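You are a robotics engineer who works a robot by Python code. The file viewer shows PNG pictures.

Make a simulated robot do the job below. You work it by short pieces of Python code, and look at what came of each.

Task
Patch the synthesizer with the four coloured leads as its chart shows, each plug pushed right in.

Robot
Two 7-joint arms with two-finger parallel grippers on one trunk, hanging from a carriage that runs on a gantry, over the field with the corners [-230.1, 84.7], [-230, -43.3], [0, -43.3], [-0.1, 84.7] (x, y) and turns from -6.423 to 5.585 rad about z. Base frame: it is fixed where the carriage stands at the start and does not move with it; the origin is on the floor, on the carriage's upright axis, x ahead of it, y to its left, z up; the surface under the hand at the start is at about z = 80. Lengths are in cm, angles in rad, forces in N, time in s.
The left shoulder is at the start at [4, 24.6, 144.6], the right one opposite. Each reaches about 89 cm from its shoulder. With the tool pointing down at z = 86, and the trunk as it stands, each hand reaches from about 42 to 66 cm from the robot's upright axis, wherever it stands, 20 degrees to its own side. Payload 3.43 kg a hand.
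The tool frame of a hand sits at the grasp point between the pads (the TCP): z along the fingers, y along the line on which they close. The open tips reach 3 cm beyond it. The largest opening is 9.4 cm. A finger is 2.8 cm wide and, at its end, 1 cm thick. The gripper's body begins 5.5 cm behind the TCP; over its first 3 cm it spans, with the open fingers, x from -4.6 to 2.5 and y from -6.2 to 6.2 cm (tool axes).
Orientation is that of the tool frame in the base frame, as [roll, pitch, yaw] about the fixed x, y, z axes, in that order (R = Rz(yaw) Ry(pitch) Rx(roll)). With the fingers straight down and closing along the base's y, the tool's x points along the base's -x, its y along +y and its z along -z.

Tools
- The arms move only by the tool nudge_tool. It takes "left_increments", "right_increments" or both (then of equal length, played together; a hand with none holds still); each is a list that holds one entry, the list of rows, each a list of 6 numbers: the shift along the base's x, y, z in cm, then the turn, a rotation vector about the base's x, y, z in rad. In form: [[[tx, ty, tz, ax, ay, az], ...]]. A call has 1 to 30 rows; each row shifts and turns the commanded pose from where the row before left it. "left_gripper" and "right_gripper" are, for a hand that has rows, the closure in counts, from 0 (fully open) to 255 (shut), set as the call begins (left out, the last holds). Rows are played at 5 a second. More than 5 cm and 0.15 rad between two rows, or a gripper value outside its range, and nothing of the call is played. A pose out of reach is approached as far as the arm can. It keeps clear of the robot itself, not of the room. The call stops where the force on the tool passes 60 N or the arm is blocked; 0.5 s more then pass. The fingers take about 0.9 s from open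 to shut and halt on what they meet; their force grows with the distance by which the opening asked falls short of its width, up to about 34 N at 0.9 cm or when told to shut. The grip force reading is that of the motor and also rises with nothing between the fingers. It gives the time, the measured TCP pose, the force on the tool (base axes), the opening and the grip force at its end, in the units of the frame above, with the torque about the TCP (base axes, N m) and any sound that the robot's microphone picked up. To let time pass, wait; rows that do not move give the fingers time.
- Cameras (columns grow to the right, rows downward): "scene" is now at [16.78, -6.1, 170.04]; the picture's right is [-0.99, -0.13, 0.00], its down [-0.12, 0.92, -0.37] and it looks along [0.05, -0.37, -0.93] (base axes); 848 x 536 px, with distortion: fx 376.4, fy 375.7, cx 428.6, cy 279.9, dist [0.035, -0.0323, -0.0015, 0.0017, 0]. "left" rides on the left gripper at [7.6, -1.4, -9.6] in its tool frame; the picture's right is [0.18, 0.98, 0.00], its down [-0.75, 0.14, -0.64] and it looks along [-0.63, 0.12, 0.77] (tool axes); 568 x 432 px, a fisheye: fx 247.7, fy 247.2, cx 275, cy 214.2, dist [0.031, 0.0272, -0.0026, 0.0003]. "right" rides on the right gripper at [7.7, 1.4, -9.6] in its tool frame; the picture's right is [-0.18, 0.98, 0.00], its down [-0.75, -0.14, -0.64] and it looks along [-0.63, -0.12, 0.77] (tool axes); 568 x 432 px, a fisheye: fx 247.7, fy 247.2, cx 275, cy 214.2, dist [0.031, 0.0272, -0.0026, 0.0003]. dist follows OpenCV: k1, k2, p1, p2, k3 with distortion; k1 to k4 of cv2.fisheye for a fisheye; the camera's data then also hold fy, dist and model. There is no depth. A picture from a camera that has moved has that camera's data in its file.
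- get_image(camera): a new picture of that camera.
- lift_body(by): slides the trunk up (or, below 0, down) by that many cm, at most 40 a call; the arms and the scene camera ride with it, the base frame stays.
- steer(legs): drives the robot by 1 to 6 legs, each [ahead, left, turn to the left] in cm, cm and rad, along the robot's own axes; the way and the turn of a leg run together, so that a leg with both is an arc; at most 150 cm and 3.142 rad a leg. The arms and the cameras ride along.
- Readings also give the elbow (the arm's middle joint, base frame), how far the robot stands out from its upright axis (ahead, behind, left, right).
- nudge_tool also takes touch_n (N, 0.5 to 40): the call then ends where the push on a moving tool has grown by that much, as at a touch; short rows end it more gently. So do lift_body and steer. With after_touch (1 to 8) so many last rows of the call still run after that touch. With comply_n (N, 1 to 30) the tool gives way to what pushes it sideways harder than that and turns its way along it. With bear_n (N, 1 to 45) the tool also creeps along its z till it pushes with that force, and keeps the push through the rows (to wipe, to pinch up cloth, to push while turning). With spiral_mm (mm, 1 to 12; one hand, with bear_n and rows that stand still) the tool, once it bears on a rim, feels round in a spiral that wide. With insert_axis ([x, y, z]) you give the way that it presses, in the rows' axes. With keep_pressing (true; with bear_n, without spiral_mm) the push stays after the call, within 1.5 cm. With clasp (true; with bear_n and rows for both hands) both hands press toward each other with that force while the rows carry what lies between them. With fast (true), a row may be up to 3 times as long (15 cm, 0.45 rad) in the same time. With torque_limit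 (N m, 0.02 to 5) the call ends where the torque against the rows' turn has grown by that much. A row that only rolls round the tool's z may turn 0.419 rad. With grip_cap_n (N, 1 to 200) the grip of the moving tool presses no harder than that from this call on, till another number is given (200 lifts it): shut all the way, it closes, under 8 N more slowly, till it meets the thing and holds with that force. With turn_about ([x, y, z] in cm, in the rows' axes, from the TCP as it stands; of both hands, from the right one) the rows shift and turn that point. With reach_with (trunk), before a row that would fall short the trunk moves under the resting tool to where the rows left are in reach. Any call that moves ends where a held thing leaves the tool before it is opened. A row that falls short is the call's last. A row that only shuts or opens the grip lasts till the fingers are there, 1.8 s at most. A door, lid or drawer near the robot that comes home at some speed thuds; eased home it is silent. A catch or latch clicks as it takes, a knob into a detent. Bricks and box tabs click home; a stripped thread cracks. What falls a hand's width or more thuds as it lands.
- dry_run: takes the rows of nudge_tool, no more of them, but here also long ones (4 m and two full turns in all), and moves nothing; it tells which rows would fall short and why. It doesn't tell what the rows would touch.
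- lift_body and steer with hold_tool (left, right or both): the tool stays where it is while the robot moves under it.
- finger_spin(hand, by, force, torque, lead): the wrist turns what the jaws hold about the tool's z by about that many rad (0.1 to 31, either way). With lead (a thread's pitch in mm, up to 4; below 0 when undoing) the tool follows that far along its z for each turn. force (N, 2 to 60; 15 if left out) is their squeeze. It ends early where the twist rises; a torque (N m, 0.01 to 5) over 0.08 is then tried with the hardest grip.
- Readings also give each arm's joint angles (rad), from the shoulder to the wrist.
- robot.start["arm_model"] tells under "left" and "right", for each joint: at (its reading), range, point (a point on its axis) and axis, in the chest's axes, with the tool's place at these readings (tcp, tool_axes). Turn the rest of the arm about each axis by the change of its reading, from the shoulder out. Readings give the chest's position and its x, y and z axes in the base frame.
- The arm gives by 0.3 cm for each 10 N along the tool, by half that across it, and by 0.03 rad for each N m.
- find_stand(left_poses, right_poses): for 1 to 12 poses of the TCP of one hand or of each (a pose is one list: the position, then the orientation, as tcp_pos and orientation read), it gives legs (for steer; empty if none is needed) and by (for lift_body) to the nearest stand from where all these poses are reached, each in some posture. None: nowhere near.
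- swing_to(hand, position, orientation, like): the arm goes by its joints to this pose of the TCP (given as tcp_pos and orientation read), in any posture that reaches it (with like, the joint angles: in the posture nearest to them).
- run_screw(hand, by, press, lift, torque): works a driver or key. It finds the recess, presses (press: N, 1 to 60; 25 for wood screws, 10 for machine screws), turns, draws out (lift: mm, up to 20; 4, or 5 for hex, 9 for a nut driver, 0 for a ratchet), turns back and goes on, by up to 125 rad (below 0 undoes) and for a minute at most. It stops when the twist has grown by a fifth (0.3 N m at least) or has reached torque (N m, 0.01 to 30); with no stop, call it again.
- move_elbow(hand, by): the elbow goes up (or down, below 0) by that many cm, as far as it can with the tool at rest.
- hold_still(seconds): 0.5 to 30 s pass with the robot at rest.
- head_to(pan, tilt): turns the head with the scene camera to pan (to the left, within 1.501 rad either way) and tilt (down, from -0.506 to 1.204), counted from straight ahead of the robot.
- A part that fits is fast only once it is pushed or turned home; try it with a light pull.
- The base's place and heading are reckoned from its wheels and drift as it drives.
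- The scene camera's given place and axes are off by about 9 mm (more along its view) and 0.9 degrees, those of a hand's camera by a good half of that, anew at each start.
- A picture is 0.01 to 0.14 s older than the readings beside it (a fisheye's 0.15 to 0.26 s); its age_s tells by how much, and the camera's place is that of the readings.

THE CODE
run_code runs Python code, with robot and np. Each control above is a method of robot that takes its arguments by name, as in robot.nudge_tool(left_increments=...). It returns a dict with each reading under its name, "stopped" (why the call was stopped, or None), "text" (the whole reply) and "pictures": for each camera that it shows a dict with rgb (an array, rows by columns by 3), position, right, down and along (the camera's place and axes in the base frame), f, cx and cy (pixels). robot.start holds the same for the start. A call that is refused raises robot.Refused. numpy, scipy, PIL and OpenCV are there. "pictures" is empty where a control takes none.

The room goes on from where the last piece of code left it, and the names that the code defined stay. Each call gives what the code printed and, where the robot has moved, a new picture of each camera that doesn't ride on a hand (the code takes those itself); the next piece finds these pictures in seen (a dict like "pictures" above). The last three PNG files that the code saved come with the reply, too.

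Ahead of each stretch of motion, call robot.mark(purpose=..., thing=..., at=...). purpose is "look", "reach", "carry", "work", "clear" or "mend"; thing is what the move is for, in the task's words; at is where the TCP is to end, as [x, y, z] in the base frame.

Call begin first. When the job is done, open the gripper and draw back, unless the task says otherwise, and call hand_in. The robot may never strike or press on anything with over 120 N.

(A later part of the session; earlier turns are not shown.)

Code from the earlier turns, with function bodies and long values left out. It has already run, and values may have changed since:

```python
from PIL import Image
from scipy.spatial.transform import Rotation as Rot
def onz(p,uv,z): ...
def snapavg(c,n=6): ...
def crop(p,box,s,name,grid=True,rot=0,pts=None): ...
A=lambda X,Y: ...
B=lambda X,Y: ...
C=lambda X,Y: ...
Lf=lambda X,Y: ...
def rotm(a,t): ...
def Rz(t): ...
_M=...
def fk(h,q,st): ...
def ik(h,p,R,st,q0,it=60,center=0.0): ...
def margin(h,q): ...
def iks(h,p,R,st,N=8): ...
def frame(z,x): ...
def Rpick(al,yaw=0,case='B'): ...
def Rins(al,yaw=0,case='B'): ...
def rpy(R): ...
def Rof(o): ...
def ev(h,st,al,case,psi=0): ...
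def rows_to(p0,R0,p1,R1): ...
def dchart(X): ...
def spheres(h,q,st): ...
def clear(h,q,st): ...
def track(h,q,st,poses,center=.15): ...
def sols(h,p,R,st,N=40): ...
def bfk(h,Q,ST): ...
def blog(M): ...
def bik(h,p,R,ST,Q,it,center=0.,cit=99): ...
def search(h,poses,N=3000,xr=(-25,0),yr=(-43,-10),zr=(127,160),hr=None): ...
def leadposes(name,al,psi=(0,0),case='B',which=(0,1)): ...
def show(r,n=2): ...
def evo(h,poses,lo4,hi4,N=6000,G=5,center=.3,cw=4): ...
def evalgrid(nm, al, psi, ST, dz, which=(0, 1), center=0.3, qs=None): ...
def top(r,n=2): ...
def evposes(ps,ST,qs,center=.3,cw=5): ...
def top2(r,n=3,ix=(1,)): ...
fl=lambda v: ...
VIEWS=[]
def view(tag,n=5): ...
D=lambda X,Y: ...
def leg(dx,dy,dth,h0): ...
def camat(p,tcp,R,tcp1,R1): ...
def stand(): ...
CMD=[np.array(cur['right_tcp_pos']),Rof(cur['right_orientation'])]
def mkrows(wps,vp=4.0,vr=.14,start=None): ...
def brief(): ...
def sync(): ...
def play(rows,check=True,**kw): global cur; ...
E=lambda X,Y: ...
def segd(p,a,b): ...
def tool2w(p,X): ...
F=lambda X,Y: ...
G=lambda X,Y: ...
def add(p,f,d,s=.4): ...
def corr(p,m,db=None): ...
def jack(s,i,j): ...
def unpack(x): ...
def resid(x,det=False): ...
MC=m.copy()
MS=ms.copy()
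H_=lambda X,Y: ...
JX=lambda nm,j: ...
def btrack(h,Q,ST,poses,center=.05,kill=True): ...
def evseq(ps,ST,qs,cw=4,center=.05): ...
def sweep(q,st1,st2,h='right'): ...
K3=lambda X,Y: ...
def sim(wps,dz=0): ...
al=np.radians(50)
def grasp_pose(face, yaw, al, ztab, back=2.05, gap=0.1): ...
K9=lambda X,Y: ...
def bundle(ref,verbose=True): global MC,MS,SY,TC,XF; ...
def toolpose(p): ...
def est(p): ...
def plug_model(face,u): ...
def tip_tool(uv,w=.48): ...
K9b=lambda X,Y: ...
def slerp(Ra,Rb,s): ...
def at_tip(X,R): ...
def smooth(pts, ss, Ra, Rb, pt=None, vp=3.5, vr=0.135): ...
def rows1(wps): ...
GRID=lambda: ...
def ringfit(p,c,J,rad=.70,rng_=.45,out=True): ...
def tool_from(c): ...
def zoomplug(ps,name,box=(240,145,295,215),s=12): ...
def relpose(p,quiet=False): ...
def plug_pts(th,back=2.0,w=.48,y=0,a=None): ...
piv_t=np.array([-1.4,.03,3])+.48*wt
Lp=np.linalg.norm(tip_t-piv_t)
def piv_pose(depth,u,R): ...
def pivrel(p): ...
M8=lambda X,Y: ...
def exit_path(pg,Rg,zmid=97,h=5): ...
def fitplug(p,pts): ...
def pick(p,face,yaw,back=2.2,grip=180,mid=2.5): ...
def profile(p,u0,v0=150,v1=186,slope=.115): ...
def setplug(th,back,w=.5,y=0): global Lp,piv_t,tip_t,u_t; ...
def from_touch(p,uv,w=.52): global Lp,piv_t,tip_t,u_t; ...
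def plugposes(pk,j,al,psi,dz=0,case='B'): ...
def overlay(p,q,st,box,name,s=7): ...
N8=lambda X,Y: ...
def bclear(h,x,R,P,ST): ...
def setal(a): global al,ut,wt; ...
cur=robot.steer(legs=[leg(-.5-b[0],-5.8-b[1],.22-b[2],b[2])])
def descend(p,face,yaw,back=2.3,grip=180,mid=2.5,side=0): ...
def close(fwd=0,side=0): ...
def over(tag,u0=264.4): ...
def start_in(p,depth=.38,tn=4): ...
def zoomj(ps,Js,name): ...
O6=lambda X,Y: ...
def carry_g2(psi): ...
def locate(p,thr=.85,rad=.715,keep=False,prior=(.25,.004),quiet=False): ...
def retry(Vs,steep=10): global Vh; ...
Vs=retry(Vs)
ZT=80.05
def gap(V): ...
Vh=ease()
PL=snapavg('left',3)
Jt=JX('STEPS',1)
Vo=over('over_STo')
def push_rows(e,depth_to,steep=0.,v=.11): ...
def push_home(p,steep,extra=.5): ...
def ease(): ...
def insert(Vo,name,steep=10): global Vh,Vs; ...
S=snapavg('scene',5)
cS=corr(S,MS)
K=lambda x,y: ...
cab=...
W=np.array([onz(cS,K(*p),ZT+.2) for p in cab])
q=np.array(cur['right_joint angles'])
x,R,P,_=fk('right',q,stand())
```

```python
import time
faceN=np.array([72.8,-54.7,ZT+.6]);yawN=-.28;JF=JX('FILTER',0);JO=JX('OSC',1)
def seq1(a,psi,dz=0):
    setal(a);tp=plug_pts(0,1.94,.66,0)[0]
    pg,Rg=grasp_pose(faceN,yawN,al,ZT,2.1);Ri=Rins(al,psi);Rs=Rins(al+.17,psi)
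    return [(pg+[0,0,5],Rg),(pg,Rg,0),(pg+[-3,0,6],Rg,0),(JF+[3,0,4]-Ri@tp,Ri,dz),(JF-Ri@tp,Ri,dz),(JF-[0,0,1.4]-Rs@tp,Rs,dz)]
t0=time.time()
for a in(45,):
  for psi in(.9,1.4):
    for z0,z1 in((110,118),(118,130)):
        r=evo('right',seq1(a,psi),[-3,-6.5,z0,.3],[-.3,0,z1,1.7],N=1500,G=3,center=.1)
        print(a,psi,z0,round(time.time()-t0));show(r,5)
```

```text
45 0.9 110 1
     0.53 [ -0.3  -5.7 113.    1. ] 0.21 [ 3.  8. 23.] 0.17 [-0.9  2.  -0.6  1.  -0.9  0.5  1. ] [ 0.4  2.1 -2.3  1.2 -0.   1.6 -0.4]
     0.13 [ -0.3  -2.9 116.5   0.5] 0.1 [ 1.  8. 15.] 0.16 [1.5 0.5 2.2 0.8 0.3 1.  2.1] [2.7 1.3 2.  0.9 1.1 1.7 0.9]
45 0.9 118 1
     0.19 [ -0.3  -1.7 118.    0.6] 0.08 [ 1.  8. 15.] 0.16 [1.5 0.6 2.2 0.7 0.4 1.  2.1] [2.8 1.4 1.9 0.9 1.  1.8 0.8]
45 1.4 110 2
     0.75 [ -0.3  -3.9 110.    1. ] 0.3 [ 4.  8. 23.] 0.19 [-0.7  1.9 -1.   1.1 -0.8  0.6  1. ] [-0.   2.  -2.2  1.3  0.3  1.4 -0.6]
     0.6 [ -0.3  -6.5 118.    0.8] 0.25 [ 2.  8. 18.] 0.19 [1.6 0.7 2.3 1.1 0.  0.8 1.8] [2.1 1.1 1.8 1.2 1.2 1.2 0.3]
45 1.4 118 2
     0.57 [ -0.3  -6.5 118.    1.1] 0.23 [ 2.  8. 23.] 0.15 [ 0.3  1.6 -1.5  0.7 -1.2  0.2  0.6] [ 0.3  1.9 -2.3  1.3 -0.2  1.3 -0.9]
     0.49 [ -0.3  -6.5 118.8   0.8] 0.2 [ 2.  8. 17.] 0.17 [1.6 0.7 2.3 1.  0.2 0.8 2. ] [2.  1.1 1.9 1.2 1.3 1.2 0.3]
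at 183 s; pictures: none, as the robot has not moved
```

```python
qs=np.array(cur['right_joint angles'])
GR=np.array([[-.5,y,z,h] for y in(-6.2,-3) for z in np.arange(112,146,3) for h in np.arange(.5,1.6,.1)])
def pickposes(a,ty):
    setal(a);c=faceN-2.1*(Rz(yawN)@[0,-1,0]);pg,Rg=grasp_pose(c,ty,al,ZT,0)
    return [(pg+[0,0,5],Rg),(pg,Rg,0),(pg+[-3,0,6],Rg,0)]
def insposes(a,J,psi,dz=0):
    setal(a);tp=plug_pts(0,1.94,.66,0)[0];Ri=Rins(al,psi);Rs=Rins(al+.17,psi)
    return [(J+[0,0,5]-Ri@tp,Ri,dz),(J-Ri@tp,Ri,dz),(J-[0,0,1.4]-Rs@tp,Rs,dz)]
for a in(40,47):
    for ty in(-.28,-.1,.1,.3):
        print('pick a',a,'tool yaw',ty);top2(evseq(pickposes(a,ty),GR,qs,cw=6),2)
for psi in(.6,.9,1.2,1.5,1.8,-.8):
    print('FILTER IN psi',psi);top2(evseq(insposes(47,JF,psi),GR,qs,cw=6),2)
setal(47)
```

```text
pick a 40 tool yaw -0.28
     1.16 [ -0.5  -6.2 112.    1.2] 0.49 [ 7.  9. 22.] 0.29 [-0.6  1.9 -1.5  1.1 -0.2  0.7  1.4]
     1.11 [ -0.5  -3.  112.    1.2] 0.54 [ 8.  9. 21.] 0.28 [-0.6  1.8 -1.6  1.1 -0.1  0.7  1.4]
pick a 40 tool yaw -0.1
     1.28 [ -0.5  -3.  112.    1.2] 0.51 [ 8.  9. 23.] 0.34 [-0.6  1.9 -1.6  1.2 -0.1  0.5  1.3]
     1.26 [ -0.5  -6.2 112.    1.3] 0.56 [ 9.  9. 22.] 0.31 [-0.6  1.9 -1.7  1.2  0.1  0.5  1.4]
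pick a 40 tool yaw 0.1
     1.42 [ -0.5  -6.2 118.    1.3] 0.57 [ 9.  9. 23.] 0.35 [-0.6  1.8 -1.7  1.3  0.   0.3  1.3]
     1.42 [ -0.5  -6.2 115.    1.3] 0.58 [ 9.  9. 23.] 0.35 [-0.6  1.8 -1.7  1.3  0.1  0.3  1.3]
pick a 40 tool yaw 0.3
     1.38 [ -0.5  -6.2 127.    1.2] 0.68 [ 8.  9. 23.] 0.34 [-0.4  1.7 -1.4  1.2 -0.3  0.   0.9]
     1.37 [ -0.5  -6.2 124.    1.2] 0.64 [ 8.  9. 23.] 0.36 [-0.5  1.7 -1.5  1.3 -0.2  0.1  0.9]
pick a 47 tool yaw -0.28
     1.06 [ -0.5  -6.2 112.    1.3] 0.51 [ 9.  7. 21.] 0.26 [-0.6  1.8 -1.6  1.1 -0.2  0.7  1.4]
     0.92 [ -0.5  -3.  112.    1.3] 0.54 [ 9.  7. 21.] 0.23 [-0.6  1.7 -1.7  1.  -0.1  0.7  1.5]
pick a 47 tool yaw -0.1
     1.24 [ -0.5  -6.2 112.    1.3] 0.54 [10.  7. 23.] 0.34 [-0.6  1.9 -1.6  1.3 -0.2  0.5  1.3]
     1.24 [ -0.5  -3.  112.    1.3] 0.55 [10.  7. 22.] 0.31 [-0.6  1.8 -1.7  1.2 -0.1  0.5  1.4]
pick a 47 tool yaw 0.1
     1.24 [ -0.5  -3.  118.    1.2] 0.59 [ 8.  7. 23.] 0.32 [-0.5  1.8 -1.4  1.2 -0.4  0.2  1.1]
     1.24 [ -0.5  -6.2 118.    1.2] 0.54 [ 8.  7. 23.] 0.32 [-0.5  1.8 -1.4  1.3 -0.5  0.2  1.1]
pick a 47 tool yaw 0.3
     1.24 [ -0.5  -6.2 127.    1.1] 0.7 [ 8.  7. 22.] 0.31 [-0.3  1.6 -1.2  1.2 -0.6 -0.2  0.7]
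     1.24 [ -0.5  -6.2 124.    1.1] 0.61 [ 7.  7. 23.] 0.33 [-0.3  1.7 -1.2  1.3 -0.6 -0.1  0.8]
FILTER IN psi 0.6
     0.76 [ -0.5  -6.2 127.    0.6] 0.62 [ 6.  8. 23.] 0.19 [-0.4  1.8 -1.2  1.1  0.4  1.4  0.4]
     0.68 [ -0.5  -3.  121.    0.6] 0.46 [ 4.  8. 21.] 0.17 [-0.   1.8 -1.6  1.   0.8  1.5  0.7]
FILTER IN psi 0.9
     0.82 [ -0.5  -6.2 127.    0.7] 0.61 [ 7.  8. 24.] 0.2 [-0.5  1.8 -1.2  1.1  0.4  1.4  0.1]
     0.8 [ -0.5  -6.2 124.    0.7] 0.59 [ 5.  8. 24.] 0.25 [-0.4  1.9 -1.4  1.2  0.5  1.4  0.3]
FILTER IN psi 1.2
     0.98 [ -0.5  -6.2 124.    0.8] 0.51 [ 6.  9. 25.] 0.28 [-0.6  1.9 -1.4  1.2  0.4  1.3 -0.1]
     0.92 [ -0.5  -3.  121.    0.7] 0.47 [ 6.  9. 25.] 0.29 [-0.7  2.  -1.1  1.2 -0.   1.4 -0.5]
FILTER IN psi 1.5
     1.06 [ -0.5  -3.  121.    0.8] 0.43 [ 7.  9. 25.] 0.32 [-0.7  2.  -1.2  1.3 -0.1  1.2 -0.8]
     0.96 [ -0.5  -6.2 127.    0.9] 0.38 [ 9.  9. 25.] 0.25 [-0.8  1.9 -1.3  1.3  0.1  1.2 -0.6]
FILTER IN psi 1.8
     1.13 [ -0.5  -6.2 124.    0.9] 0.55 [ 7.  9. 24.] 0.28 [-0.5  2.  -1.2  1.5 -0.5  0.9 -1.2]
     1.1 [ -0.5  -3.  121.    0.9] 0.44 [ 8.  9. 24.] 0.36 [-0.7  2.  -1.3  1.4 -0.1  1.  -1. ]
FILTER IN psi -0.8
     0.75 [ -0.5  -3.  145.    0.6] 0.37 [15.  5. 21.] 0.21 [-0.8  1.2 -0.9  0.8  1.   0.6  1.6]
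     0.75 [ -0.5  -3.  145.    0.5] 0.5 [15.  5. 21.] 0.25 [-0.7  1.3 -0.9  1.   0.8  0.6  1.5]
at 183 s; pictures: none, as the robot has not moved
```

```python
def carry(a,p0,J,psi,mids,ss,dz=0):
    setal(a);tp=plug_pts(0,1.94,.66,0)[0];Ri=Rins(al,psi);t0_=p0[0]+p0[1]@tp
    return [(np.array(m,float)-slerp(p0[1],Ri,s)@tp,slerp(p0[1],Ri,s),dz) for m,s in zip(mids,ss)]
for a in(45,):
  for ty in(-.28,-.15,0):
    for psi in(1.55,1.8,2.05):
        pk=pickposes(a,ty);ps=pk[:2]+carry(a,pk[1],JF,psi,[[70,-56,86],[62,-56,91],[53,-55.5,92]],[.1,.5,.9])+insposes(a,JF,psi)
        for z in(121,124,127):
            G2=np.array([[-.5,y,z,h] for y in(-6.2,-4,-2) for h in np.arange(.7,1.5,.05)])
            print('a',a,'ty',ty,'psi',psi,end='');r=evseq(ps,G2,qs,cw=6);top2(r,1,(1,6))
            if r['sc'].max()<-8:print()
print('OSC OUT')
for z in(124,134,144,152):
    for psi in(-.5,0,.5,1.0):
        G2=np.array([[-.5,-6.2,z,h] for h in np.arange(.1,1.3,.1)])
        r=evseq(insposes(47,JO,psi),G2,qs,cw=6);print(z,psi,r['sc'].round(1).tolist())
setal(47)
```

```text
a 45 ty -0.28 psi 1.55     -0.09 [ -0.5  -2.  121.    1. ] 0.0 [-1.  8. 15.] 0.04 [ 0.4  1.3 -0.4  0.  -1.2 -0.8 -0.2] [-0.2  1.8 -1.9  1.2  0.1  1.3 -0.8]
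a 45 ty -0.28 psi 1.55
a 45 ty -0.28 psi 1.55
a 45 ty -0.28 psi 1.8     0.16 [ -0.5  -6.2 121.    1.2] 0.1 [ 4.  8. 22.] 0.04 [-0.6  1.5 -0.9  0.7 -1.   0.4  0.8] [-0.8  1.7 -1.9  1.3  0.8  0.9 -0.5]
a 45 ty -0.28 psi 1.8
a 45 ty -0.28 psi 1.8     0.13 [ -0.5  -6.2 127.    1.2] 0.13 [ 1.  8. 23.] 0.03 [ 0.1  1.2 -1.7  0.3 -0.9  0.6  0.8] [-0.7  1.6 -1.8  1.2  0.6  1.  -0.5]
a 45 ty -0.28 psi 2.05     0.43 [ -0.5  -6.2 121.    1.3] 0.27 [ 6.  8. 22.] 0.11 [-0.6  1.6 -1.4  0.9 -0.5  0.7  1.3] [-0.8  1.7 -1.9  1.4  0.6  0.7 -0.8]
a 45 ty -0.28 psi 2.05     0.43 [ -0.5  -6.2 124.    1.4] 0.23 [ 6.  8. 21.] 0.11 [-0.5  1.4 -1.5  0.7 -0.4  0.7  1.4] [-0.6  1.5 -2.1  1.3  0.7  0.7 -0.7]
a 45 ty -0.28 psi 2.05     0.43 [ -0.5  -6.2 127.    1.4] 0.17 [ 5.  8. 22.] 0.12 [-0.5  1.3 -1.6  0.5 -0.5  0.8  1.3] [-0.7  1.5 -2.   1.3  0.6  0.7 -0.7]
a 45 ty -0.15 psi 1.55     0.38 [ -0.5  -6.2 121.    1.1] 0.36 [ 6.  8. 24.] 0.09 [-0.5  1.6 -0.8  0.9 -1.   0.2  0.8] [-0.2  1.8 -2.2  1.2  0.7  1.2 -0.3]
a 45 ty -0.15 psi 1.55     0.37 [ -0.5  -6.2 124.    1. ] 0.18 [ 2.  8. 21.] 0.1 [ 0.1  1.4 -0.7  0.6 -1.3 -0.3  0.4] [-0.5  1.8 -1.6  1.3  0.1  1.2 -0.7]
a 45 ty -0.15 psi 1.55     0.31 [ -0.5  -6.2 127.    1.1] 0.27 [ 2.  8. 22.] 0.08 [ 0.1  1.3 -0.9  0.5 -1.2 -0.2  0.4] [-0.5  1.7 -1.8  1.2  0.4  1.2 -0.4]
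a 45 ty -0.15 psi 1.8     0.51 [ -0.5  -6.2 121.    1.2] 0.36 [ 7.  8. 24.] 0.13 [-0.6  1.7 -1.   1.  -0.8  0.3  0.9] [-0.8  1.8 -1.7  1.4  0.6  1.  -0.6]
a 45 ty -0.15 psi 1.8     0.39 [ -0.5  -6.2 124.    1.2] 0.28 [ 6.  8. 24.] 0.1 [-0.4  1.5 -0.9  0.8 -1.   0.2  0.8] [-0.9  1.7 -1.6  1.3  0.5  1.  -0.6]
a 45 ty -0.15 psi 1.8     0.33 [ -0.5  -6.2 127.    1.2] 0.27 [ 4.  8. 24.] 0.08 [-0.2  1.4 -1.   0.6 -1.   0.1  0.6] [-0.9  1.7 -1.5  1.3  0.4  1.  -0.6]
a 45 ty -0.15 psi 2.05     0.49 [ -0.5  -6.2 121.    1.3] 0.2 [ 7.  8. 23.] 0.16 [-0.6  1.7 -1.3  1.  -0.5  0.5  1.2] [-0.9  1.8 -1.7  1.5  0.5  0.8 -0.9]
a 45 ty -0.15 psi 2.05     0.5 [ -0.5  -6.2 124.    1.3] 0.31 [ 7.  8. 23.] 0.13 [-0.5  1.5 -1.4  0.9 -0.5  0.5  1.2] [-0.8  1.6 -1.8  1.4  0.5  0.7 -0.8]
a 45 ty -0.15 psi 2.05     0.56 [ -0.5  -6.2 127.    1.3] 0.31 [ 7.  8. 23.] 0.14 [-0.5  1.4 -1.4  0.7 -0.6  0.5  1.1] [-0.8  1.6 -1.8  1.4  0.4  0.7 -0.8]
a 45 ty 0 psi 1.55     0.7 [ -0.5  -6.2 121.    1.1] 0.4 [ 7.  8. 24.] 0.17 [-0.4  1.7 -0.9  1.1 -0.9  0.1  0.7] [-0.4  1.8 -1.9  1.3  0.4  1.2 -0.5]
a 45 ty 0 psi 1.55     0.64 [ -0.5  -6.2 124.    1. ] 0.26 [ 6.  8. 21.] 0.16 [ 0.   1.5 -0.8  0.9 -1.2 -0.3  0.4] [-0.5  1.9 -1.5  1.3 -0.2  1.2 -0.8]
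a 45 ty 0 psi 1.55     0.67 [ -0.5  -6.2 127.    1. ] 0.3 [ 6.  8. 21.] 0.17 [ 0.2  1.4 -0.9  0.8 -1.2 -0.3  0.4] [-0.5  1.8 -1.4  1.3 -0.3  1.2 -0.9]
a 45 ty 0 psi 1.8     0.81 [ -0.5  -6.2 121.    1.1] 0.39 [ 8.  8. 24.] 0.2 [-0.4  1.7 -1.   1.1 -0.8  0.2  0.9] [-0.8  1.9 -1.7  1.4  0.4  1.  -0.7]
a 45 ty 0 psi 1.8     0.71 [ -0.5  -6.2 124.    1.1] 0.34 [ 8.  8. 24.] 0.18 [-0.4  1.6 -1.   1.  -0.9  0.1  0.8] [-0.8  1.8 -1.6  1.4  0.3  1.  -0.7]
a 45 ty 0 psi 1.8     0.67 [ -0.5  -6.2 127.    1. ] 0.3 [ 6.  8. 21.] 0.17 [ 0.2  1.4 -0.9  0.8 -1.2 -0.3  0.4] [-0.7  1.9 -1.2  1.4 -0.4  1.  -1.1]
a 45 ty 0 psi 2.05     0.7 [ -0.5  -6.2 121.    1.1] 0.3 [ 7.  8. 24.] 0.17 [-0.4  1.7 -0.9  1.1 -0.9  0.1  0.7] [-0.9  2.  -1.4  1.6  0.1  0.8 -1. ]
a 45 ty 0 psi 2.05     0.64 [ -0.5  -6.2 124.    1.1] 0.28 [ 7.  8. 23.] 0.16 [-0.3  1.6 -0.9  1.  -1.  -0.   0.6] [-0.9  2.  -1.3  1.6 -0.   0.8 -1. ]
a 45 ty 0 psi 2.05     0.67 [ -0.5  -6.2 127.    1. ] 0.3 [ 6.  8. 21.] 0.17 [ 0.2  1.4 -0.9  0.8 -1.2 -0.3  0.4] [-0.6  1.9 -1.2  1.5 -0.6  0.7 -1.3]
OSC OUT
124 -0.5 [0.2, -9.0, -9.0, -9.0, -9.0, -9.0, -9.0, -9.0, -9.0, -9.0, -9.0, -9.0]
124 0 [0.2, 0.3, 0.3, -9.0, -9.0, -9.0, -9.0, -9.0, -9.0, -9.0, -9.0, -9.0]
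124 0.5 [0.2, 0.3, 0.3, 0.4, 0.5, -9.0, -9.0, -9.0, -9.0, -9.0, -9.0, -9.0]
124 1.0 [0.2, 0.3, 0.3, 0.4, 0.5, 0.6, 0.8, 0.7, 0.5, 0.2, -9.0, -9.0]
134 -0.5 [1.1, 0.5, -9.0, -9.0, -9.0, -9.0, -9.0, -9.0, -9.0, -9.0, -9.0, -9.0]
134 0 [1.2, 1.1, 0.9, 0.3, -9.0, -9.0, -9.0, -9.0, -9.0, -9.0, -9.0, -9.0]
134 0.5 [0.6, 0.9, 1.2, 1.1, 0.8, 0.7, 0.2, -9.0, -9.0, -9.0, -9.0, -9.0]
134 1.0 [-9.0, 0.8, 1.1, 1.2, 1.3, 1.2, 1.0, 0.8, 0.6, 0.3, -9.0, -9.0]
144 -0.5 [1.2, 1.0, 0.7, 0.4, 0.2, -9.0, -9.0, -9.0, -9.0, -9.0, -9.0, -9.0]
144 0 [0.8, 1.0, 0.9, 0.7, 0.5, 0.2, -9.0, -9.0, -9.0, -9.0, -9.0, -9.0]
144 0.5 [0.9, 0.8, 0.8, 0.9, 0.8, 0.7, 0.5, 0.3, -9.0, -9.0, -9.0, -9.0]
144 1.0 [1.0, 1.2, 1.2, 1.2, 1.2, 1.2, 1.1, 0.9, 0.7, 0.5, 0.3, -9.0]
152 -0.5 [1.0, 0.8, 0.6, 0.5, 0.2, 0.0, -9.0, -9.0, -9.0, -9.0, -9.0, -9.0]
152 0 [1.0, 0.9, 0.7, 0.5, 0.4, 0.1, -9.0, -9.0, -9.0, -9.0, -9.0, -9.0]
152 0.5 [0.9, 1.0, 0.9, 0.8, 0.6, 0.4, 0.1, -9.0, -9.0, -9.0, -9.0, -9.0]
152 1.0 [0.4, 0.6, 0.9, 1.1, 1.0, 0.9, 0.8, 0.5, 0.3, -9.0, -9.0, -9.0]
at 183 s; pictures: none, as the robot has not moved
```

```python
def simS(seq,q=None,st=None,verbose=True,center=.03):
    q=np.array(cur['right_joint angles'] if q is None else q)[None];st=stand() if st is None else np.array(st,float)
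    x,R,_,_=fk('right',q[0],st);lo,hi=_M['right']['rg'].T;out=[]
    for w in seq:
        p1,R1=np.array(w[0],float),w[1];s1=np.array(w[2],float) if len(w)>2 and np.ndim(w[2]) else st
        rv=Rot.from_matrix(R1@R.T).as_rotvec();n=int(max(np.linalg.norm(p1-x)/3,np.linalg.norm(rv)/.12,abs(s1[2]-st[2])/3,abs(s1[3]-st[3])/.07))+1
        cc=np.full(3,99.);mm=9;sv=9;em=0
        for i in range(1,n+1):
            S=(st+(s1-st)*i/n)[None]
            q,e,(xx,Rc,P,J)=bik('right',x+(p1-x)*i/n,Rot.from_rotvec(rv*i/n).as_matrix()@R,S,q,4,center,2)
            cc=np.minimum(cc,bclear('right',xx,Rc,P,S)[0]);mm=min(mm,np.minimum(q-lo,hi-q).min());sv=min(sv,np.linalg.svd(J[0])[1][-1]);em=max(em,e[0])
        out.append((em,mm,cc,sv,q[0].copy(),P[0,3]))
        if verbose:print('  ',p1.round(0),s1.round(2),'err',round(em,3),'margin',round(mm,2),'clear',cc.round(1),'sv',round(sv,2),'q',q[0].round(2),'elbow',P[0,3].round(0))
        x,R,st=p1,R1,s1
    return out
setal(45);pk=pickposes(45,-.05);Rg=pk[0][1];R0=CMD[1];s0=stand();sA=np.r_[s0[:3],1.1];sB=np.r_[s0[:2],120,1.1]
for Pp,s in(([50,-62,101],.5),([58,-56,104],.7),([64,-54,110],.9),([66,-52,114],1)):
    print(Pp);Rp=slerp(R0,Rg,s)
    simS([(CMD[0]+[-2,-4,3],R0),([38,-67,99],slerp(R0,Rg,s/2)),(Pp,Rp),(Pp,Rp,sA),(Pp,Rp,sB),pk[0],pk[1][:2]]+carry(45,pk[1],JF,1.8,[[70,-56,86],[62,-56,91],[53,-55.5,92]],[.1,.5,.9])+insposes(45,JF,1.8))
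qL=np.array(cur['left_joint angles']);x,R,P,_=fk('left',qL,sB);print(x,np.array(P).round(0))
print('fridge',onz(cS,(424,165),0),onz(cS,(525,187),0),'console',onz(cS,(155,222),0))
Image.fromarray(robot.start['pictures']['scene']['rgb']).save('a.png')
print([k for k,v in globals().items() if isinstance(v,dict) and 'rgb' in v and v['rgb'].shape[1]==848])
```

```text
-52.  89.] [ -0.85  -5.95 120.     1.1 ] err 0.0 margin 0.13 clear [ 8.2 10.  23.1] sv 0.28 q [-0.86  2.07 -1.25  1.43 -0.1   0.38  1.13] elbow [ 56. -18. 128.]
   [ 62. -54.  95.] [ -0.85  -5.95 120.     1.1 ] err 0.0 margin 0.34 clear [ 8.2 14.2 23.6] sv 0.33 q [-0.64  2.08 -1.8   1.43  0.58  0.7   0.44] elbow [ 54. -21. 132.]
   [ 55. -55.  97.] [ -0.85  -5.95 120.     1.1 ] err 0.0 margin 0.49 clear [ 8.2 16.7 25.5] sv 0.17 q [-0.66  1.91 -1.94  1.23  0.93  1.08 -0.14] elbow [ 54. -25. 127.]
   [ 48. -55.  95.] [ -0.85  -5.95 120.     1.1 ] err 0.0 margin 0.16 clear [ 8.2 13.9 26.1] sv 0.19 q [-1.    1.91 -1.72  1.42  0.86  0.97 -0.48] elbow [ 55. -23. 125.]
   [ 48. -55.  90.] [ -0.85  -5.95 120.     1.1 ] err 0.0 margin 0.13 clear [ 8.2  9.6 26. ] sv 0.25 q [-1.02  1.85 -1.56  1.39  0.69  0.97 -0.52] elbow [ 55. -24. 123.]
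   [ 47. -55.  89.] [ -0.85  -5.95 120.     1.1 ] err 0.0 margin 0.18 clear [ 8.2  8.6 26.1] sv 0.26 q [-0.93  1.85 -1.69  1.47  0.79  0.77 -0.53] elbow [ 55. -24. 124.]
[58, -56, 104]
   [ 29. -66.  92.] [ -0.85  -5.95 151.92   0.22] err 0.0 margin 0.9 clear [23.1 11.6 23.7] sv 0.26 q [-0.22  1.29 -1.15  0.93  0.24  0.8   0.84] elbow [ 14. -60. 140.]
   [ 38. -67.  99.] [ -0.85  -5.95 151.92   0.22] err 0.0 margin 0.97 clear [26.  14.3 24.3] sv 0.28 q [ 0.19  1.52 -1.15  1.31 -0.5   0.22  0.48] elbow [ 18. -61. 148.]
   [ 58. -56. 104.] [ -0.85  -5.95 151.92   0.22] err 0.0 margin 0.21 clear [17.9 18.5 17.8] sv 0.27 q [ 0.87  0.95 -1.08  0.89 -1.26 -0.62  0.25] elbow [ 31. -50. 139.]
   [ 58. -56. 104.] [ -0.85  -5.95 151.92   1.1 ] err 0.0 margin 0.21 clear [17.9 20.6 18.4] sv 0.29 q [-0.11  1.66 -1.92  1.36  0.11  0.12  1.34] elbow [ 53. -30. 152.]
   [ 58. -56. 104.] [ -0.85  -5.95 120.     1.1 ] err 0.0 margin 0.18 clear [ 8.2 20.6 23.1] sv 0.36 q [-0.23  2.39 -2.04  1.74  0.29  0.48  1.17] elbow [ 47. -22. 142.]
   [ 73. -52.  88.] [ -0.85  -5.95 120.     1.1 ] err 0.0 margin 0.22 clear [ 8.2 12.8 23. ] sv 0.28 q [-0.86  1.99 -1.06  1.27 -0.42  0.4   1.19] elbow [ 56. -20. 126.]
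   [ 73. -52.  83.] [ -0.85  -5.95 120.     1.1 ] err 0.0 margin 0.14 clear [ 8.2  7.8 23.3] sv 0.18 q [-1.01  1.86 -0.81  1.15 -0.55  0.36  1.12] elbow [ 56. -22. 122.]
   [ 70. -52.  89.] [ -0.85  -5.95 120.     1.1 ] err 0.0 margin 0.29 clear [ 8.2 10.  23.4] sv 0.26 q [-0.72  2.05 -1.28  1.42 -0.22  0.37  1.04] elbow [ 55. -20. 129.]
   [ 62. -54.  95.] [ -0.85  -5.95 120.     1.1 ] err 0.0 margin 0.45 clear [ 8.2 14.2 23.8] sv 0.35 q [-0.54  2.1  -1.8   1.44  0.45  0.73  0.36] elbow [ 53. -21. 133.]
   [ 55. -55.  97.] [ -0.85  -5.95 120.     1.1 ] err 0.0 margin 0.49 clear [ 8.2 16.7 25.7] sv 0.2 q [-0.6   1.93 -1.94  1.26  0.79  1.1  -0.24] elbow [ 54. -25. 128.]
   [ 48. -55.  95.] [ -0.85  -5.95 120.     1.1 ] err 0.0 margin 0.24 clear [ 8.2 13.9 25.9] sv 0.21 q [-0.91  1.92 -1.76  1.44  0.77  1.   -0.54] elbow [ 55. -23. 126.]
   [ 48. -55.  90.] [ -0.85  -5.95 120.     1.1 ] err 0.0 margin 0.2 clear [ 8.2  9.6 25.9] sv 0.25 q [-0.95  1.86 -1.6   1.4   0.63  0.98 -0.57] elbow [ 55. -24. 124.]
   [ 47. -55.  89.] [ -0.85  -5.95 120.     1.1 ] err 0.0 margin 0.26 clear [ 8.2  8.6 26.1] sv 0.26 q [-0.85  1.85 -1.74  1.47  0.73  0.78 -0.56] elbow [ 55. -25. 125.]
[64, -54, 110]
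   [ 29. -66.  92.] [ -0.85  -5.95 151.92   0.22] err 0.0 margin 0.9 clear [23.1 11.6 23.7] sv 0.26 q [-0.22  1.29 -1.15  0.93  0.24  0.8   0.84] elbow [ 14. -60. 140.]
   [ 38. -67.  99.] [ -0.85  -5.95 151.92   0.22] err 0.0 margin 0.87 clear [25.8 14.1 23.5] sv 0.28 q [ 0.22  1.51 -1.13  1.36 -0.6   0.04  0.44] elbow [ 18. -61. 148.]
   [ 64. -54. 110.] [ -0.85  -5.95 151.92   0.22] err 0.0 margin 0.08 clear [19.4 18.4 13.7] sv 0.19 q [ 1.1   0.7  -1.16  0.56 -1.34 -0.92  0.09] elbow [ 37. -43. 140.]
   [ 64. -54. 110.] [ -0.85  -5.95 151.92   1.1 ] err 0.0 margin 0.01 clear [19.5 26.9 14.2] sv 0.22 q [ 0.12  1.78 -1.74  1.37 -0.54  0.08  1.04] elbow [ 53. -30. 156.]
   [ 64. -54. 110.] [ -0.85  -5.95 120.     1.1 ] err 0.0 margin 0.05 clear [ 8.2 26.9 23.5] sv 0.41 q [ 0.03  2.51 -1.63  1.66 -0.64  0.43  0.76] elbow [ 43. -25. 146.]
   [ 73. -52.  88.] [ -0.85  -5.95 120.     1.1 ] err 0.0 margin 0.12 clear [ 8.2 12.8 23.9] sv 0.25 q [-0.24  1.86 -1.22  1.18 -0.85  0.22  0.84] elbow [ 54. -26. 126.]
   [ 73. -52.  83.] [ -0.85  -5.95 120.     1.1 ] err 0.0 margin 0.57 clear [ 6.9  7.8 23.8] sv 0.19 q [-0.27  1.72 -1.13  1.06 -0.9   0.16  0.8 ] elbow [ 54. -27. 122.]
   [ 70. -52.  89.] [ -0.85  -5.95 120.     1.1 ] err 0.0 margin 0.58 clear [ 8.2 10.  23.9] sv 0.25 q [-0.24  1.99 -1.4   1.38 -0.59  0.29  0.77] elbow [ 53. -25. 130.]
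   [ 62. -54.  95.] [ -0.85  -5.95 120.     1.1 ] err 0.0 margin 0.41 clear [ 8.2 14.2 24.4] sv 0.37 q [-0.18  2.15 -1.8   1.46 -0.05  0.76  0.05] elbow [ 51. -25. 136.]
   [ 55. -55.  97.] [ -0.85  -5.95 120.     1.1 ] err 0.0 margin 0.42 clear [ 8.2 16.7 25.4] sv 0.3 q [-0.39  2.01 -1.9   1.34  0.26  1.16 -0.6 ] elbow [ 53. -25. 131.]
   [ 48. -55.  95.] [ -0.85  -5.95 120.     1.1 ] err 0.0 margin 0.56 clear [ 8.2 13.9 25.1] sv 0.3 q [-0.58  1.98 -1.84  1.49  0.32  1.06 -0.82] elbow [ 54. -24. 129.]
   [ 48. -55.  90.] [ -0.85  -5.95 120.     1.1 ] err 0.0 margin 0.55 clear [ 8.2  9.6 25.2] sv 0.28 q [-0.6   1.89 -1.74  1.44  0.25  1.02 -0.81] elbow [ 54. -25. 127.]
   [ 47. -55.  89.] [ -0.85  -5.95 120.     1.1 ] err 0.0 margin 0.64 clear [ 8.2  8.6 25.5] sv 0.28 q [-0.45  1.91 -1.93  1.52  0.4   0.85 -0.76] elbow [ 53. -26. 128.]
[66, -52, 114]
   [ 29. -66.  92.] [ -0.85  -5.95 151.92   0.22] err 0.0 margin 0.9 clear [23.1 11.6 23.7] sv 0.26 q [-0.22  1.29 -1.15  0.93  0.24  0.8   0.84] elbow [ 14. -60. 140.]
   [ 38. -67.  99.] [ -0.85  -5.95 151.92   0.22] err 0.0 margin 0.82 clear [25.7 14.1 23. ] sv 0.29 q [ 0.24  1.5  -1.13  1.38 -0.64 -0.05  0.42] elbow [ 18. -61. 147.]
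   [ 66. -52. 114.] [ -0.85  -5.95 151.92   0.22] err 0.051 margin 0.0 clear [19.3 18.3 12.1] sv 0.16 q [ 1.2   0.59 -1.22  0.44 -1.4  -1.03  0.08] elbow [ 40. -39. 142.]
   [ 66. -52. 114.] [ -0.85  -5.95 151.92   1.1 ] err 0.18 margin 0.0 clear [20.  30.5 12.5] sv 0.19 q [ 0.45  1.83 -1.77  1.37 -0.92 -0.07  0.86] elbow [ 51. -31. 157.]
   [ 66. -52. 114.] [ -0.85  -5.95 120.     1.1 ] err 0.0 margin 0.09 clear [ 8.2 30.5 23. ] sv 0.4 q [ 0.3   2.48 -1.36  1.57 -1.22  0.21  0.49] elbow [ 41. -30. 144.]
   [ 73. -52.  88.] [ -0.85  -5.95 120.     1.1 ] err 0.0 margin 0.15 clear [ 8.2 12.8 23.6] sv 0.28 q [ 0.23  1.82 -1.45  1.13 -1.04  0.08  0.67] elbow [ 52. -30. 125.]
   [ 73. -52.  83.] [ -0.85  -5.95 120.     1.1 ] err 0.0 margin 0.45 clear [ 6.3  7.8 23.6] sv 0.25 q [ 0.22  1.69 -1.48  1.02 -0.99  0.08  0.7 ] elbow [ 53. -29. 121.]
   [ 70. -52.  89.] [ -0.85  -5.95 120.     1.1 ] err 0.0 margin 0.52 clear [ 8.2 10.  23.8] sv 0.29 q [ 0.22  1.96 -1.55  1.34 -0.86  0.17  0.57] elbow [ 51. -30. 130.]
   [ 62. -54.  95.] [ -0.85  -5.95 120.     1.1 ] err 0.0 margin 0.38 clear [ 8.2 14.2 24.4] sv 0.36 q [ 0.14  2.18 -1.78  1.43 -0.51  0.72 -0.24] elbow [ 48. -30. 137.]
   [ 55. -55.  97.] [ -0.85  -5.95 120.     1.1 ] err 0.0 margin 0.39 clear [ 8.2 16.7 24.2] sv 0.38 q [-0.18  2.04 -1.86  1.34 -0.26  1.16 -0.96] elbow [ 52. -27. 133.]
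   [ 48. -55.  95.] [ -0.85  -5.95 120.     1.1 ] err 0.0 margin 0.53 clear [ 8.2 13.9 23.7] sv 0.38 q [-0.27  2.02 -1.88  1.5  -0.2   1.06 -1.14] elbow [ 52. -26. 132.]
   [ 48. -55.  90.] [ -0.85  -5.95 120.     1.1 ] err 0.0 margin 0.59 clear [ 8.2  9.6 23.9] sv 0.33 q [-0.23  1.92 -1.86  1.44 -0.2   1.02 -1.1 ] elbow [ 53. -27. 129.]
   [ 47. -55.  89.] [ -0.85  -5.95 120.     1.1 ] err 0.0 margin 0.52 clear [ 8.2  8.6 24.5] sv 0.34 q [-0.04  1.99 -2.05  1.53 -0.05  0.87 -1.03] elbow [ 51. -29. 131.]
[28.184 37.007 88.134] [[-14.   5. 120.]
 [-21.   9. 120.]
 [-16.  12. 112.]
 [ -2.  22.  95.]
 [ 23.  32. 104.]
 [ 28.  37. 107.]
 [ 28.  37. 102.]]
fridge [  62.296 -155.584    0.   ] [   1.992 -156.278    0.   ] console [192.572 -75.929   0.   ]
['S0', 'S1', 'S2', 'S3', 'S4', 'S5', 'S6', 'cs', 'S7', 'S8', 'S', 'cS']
at 183 s; pictures: a.png
```

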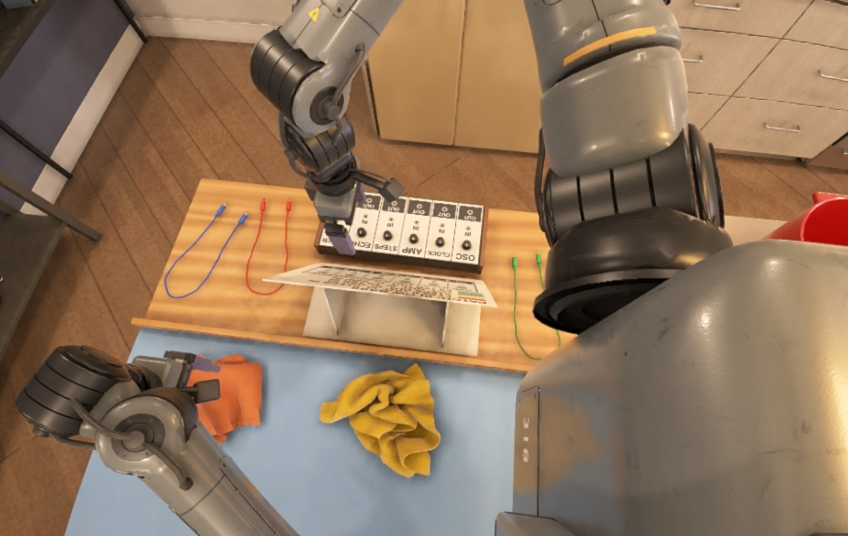

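```python
xL,RL,PLj,_=fk('left',qL,s0);print(xL,np.array(PLj).round(0).tolist())
rad=np.r_[(xL-np.array(PLj)[1])[:2],0];rad/=np.linalg.norm(rad);axl=np.cross([0,0,-1],rad)
for up,outw,tilt in((14,0,.5),(18,6,.7),(22,6,.9),(20,10,.8)):
    d=np.array([0,0,up])+outw*rad;q=qL[None]
    for s in np.linspace(0,1,11)[1:]:
        q,e,(xx,Rc,P,J)=bik('left',xL+d*s,Rot.from_rotvec(axl*tilt*s).as_matrix()@RL,s0[None],q,4,.03,2)
    x2,_,P2,_=fk('left',q[0],np.r_[s0[:2],122,1.1])
    print(up,outw,tilt,e.round(3),q.round(2),'tcp',x2.round(0),'elbow',np.array(P2)[3].round(0))
    print('   ',robot.dry_run(left_increments=[[fl(np.r_[d/12,axl*tilt/12])]*12])['text'][:300])
print('brush end',onz(PL,(235,252),84),'tray',onz(PL,(340,262),86))
Vo1=[v for v in VIEWS if v['tag']=='over_OSi'][0];c=corr(Vo1,MC)
for X,Y in[(260,495),(175,520),(160,572),(0,590),(328,463)]:
    print((X,Y),onz(c,(567-X/2,431-Y/2),82).round(0))
for X,Y in[(255,467),(180,487)]:
    print('top',(X,Y),[onz(c,(567-X/2,431-Y/2),z).round(0).tolist() for z in(84,86,88,90)])
```

```text
[ 50.747  -0.848 120.054] [[-1.0, 12.0, 152.0], [-2.0, 19.0, 152.0], [4.0, 17.0, 144.0], [20.0, 12.0, 127.0], [44.0, 0.0, 136.0], [51.0, -1.0, 139.0], [51.0, -1.0, 134.0]]
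14 0 0.5 [0.] [[ 0.6  -0.2  -0.66  1.82  0.44 -1.94  2.81]] tcp [ 28.  37. 104.] elbow [-4. 23. 96.]
    left hand would fall short: row 1, 2, 3, 4, 5, 6, 7, 8, 9, 10, 11, 12 (row 1: the arm would meet the robot's body; short by 1.2 cm and 0.035 rad; another posture of the arm reaches the last pose; with reach_with the robot looks for a place from which the rows are in reach)
18 6 0.7 [0.] [[ 0.65 -0.31 -0.59  1.7   0.45 -1.72  2.75]] tcp [ 33.  40. 108.] elbow [-1. 22. 98.]
    every row is in reach
22 6 0.9 [0.] [[ 0.61 -0.32 -0.58  1.81  0.45 -1.59  2.72]] tcp [ 33.  40. 112.] elbow [-1. 21. 98.]
    left hand would fall short: row 12 (row 12: the arm would meet the robot's body; short by 0.7 cm and 0.035 rad; another posture of the arm reaches the last pose; with reach_with the robot looks for a place from which the rows are in reach)
20 10 0.8 [0.] [[ 0.69 -0.39 -0.52  1.59  0.43 -1.57  2.71]] tcp [ 37.  42. 110.] elbow [  2.  22. 100.]
    left hand would fall short: row 10, 11, 12 (row 10: the arm would meet the robot's body; short by 0.8 cm and 0.035 rad; another posture of the arm reaches the last pose; with reach_with the robot looks for a place from which the rows are in reach)
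brush end [10.227 21.278 84.   ] tray [ 0.355 -7.117 86.   ]
(260, 495) [ 4.  7. 82.]
(175, 520) [-7.  2. 82.]
(160, 572) [ -6. -23.  82.]
(0, 590) [-23. -16.  82.]
(328, 463) [18. 30. 82.]
top (255, 467) [[5.0, 30.0, 84.0], [4.0, 7.0, 86.0], [4.0, -16.0, 88.0], [3.0, -39.0, 90.0]]
top (180, 487) [[-8.0, 22.0, 84.0], [-6.0, 1.0, 86.0], [-3.0, -21.0, 88.0], [-0.0, -42.0, 90.0]]
at 183 s; pictures: scene
```

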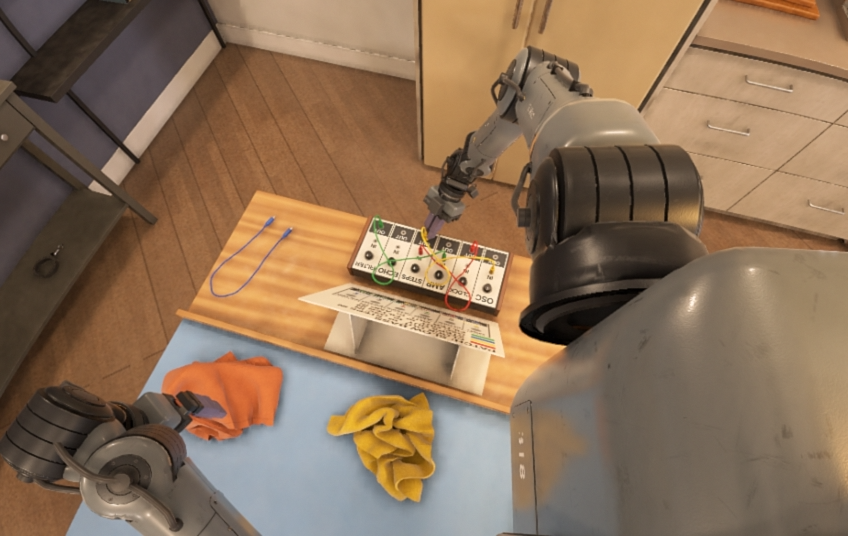

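```python
lft=np.cross([0,0,1],rad)
for up,outw,side,tilt in((18,8,6,.7),(18,12,8,.7),(22,12,10,.8),(16,14,8,.6)):
    d=np.array([0,0,up])+outw*rad+side*lft;q=qL[None]
    for s in np.linspace(0,1,11)[1:]:
        q,e,(xx,Rc,P,J)=bik('left',xL+d*s,Rot.from_rotvec(axl*tilt*s).as_matrix()@RL,s0[None],q,4,.03,2)
    x2,_,P2,_=fk('left',q[0],np.r_[s0[:2],122,1.1])
    print(up,outw,side,tilt,e.round(3),q.round(2),'tcp',x2.round(0),'elbow',np.array(P2)[3].round(0))
    print('   ',robot.dry_run(left_increments=[[fl(np.r_[d/12,axl*tilt/12])]*12])['text'][:200])
print('cabinet foot',onz(PL,(80,210),0),onz(PL,(0,235),0),'at z90',onz(PL,(80,210),90),onz(PL,(0,235),90),'table edge',onz(PL,(32,47),82),onz(PL,(115,192),82))
ims=[globals()[k]['rgb'] for k in('S1','S2','S3','S4','S5','S6')]
Image.fromarray(np.vstack([np.hstack(ims[i:i+2]) for i in(0,2,4)])).save('a.png')
```

```text
18 8 6 0.7 [0.] [[ 0.69 -0.35 -0.4   1.6   0.39 -1.67  2.62]] tcp [ 32.  46. 108.] elbow [  0.  23. 100.]
    every row is in reach
18 12 8 0.7 [0.017] [[ 0.78 -0.4  -0.28  1.41  0.35 -1.58  2.59]] tcp [ 34.  50. 108.] elbow [  2.  24. 102.]
    left hand would fall short: row 11, 12 (row 11: the arm would meet the robot's body; short by 1.4 cm and 0.052 rad; another posture of the arm reaches the last pose; with reach_with the robot looks fo
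22 12 10 0.8 [0.062] [[ 0.81 -0.4  -0.2   1.46  0.33 -1.56  2.54]] tcp [ 33.  53. 112.] elbow [  2.  24. 103.]
    left hand would fall short: row 11, 12 (row 11: the arm would meet the robot's body; short by 1.8 cm and 0.052 rad; another posture of the arm reaches the last pose; with reach_with the robot looks fo
16 14 8 0.6 [0.053] [[ 0.87 -0.4  -0.26  1.23  0.33 -1.57  2.61]] tcp [ 35.  52. 106.] elbow [  3.  25. 104.]
    left hand would fall short: row 11, 12 (row 11: the arm would meet the robot's body; short by 1.9 cm and 0.052 rad; another posture of the arm reaches the last pose; with reach_with the robot looks fo
cabinet foot [ -2.719 178.336   0.   ] [  3.905 349.349   0.   ] at z90 [39.599 52.699 90.   ] [ 41.629 105.091  90.   ] table edge [78.419 46.098 82.   ] [37.495 46.338 82.   ]
at 183 s; pictures: scene, a.png
```

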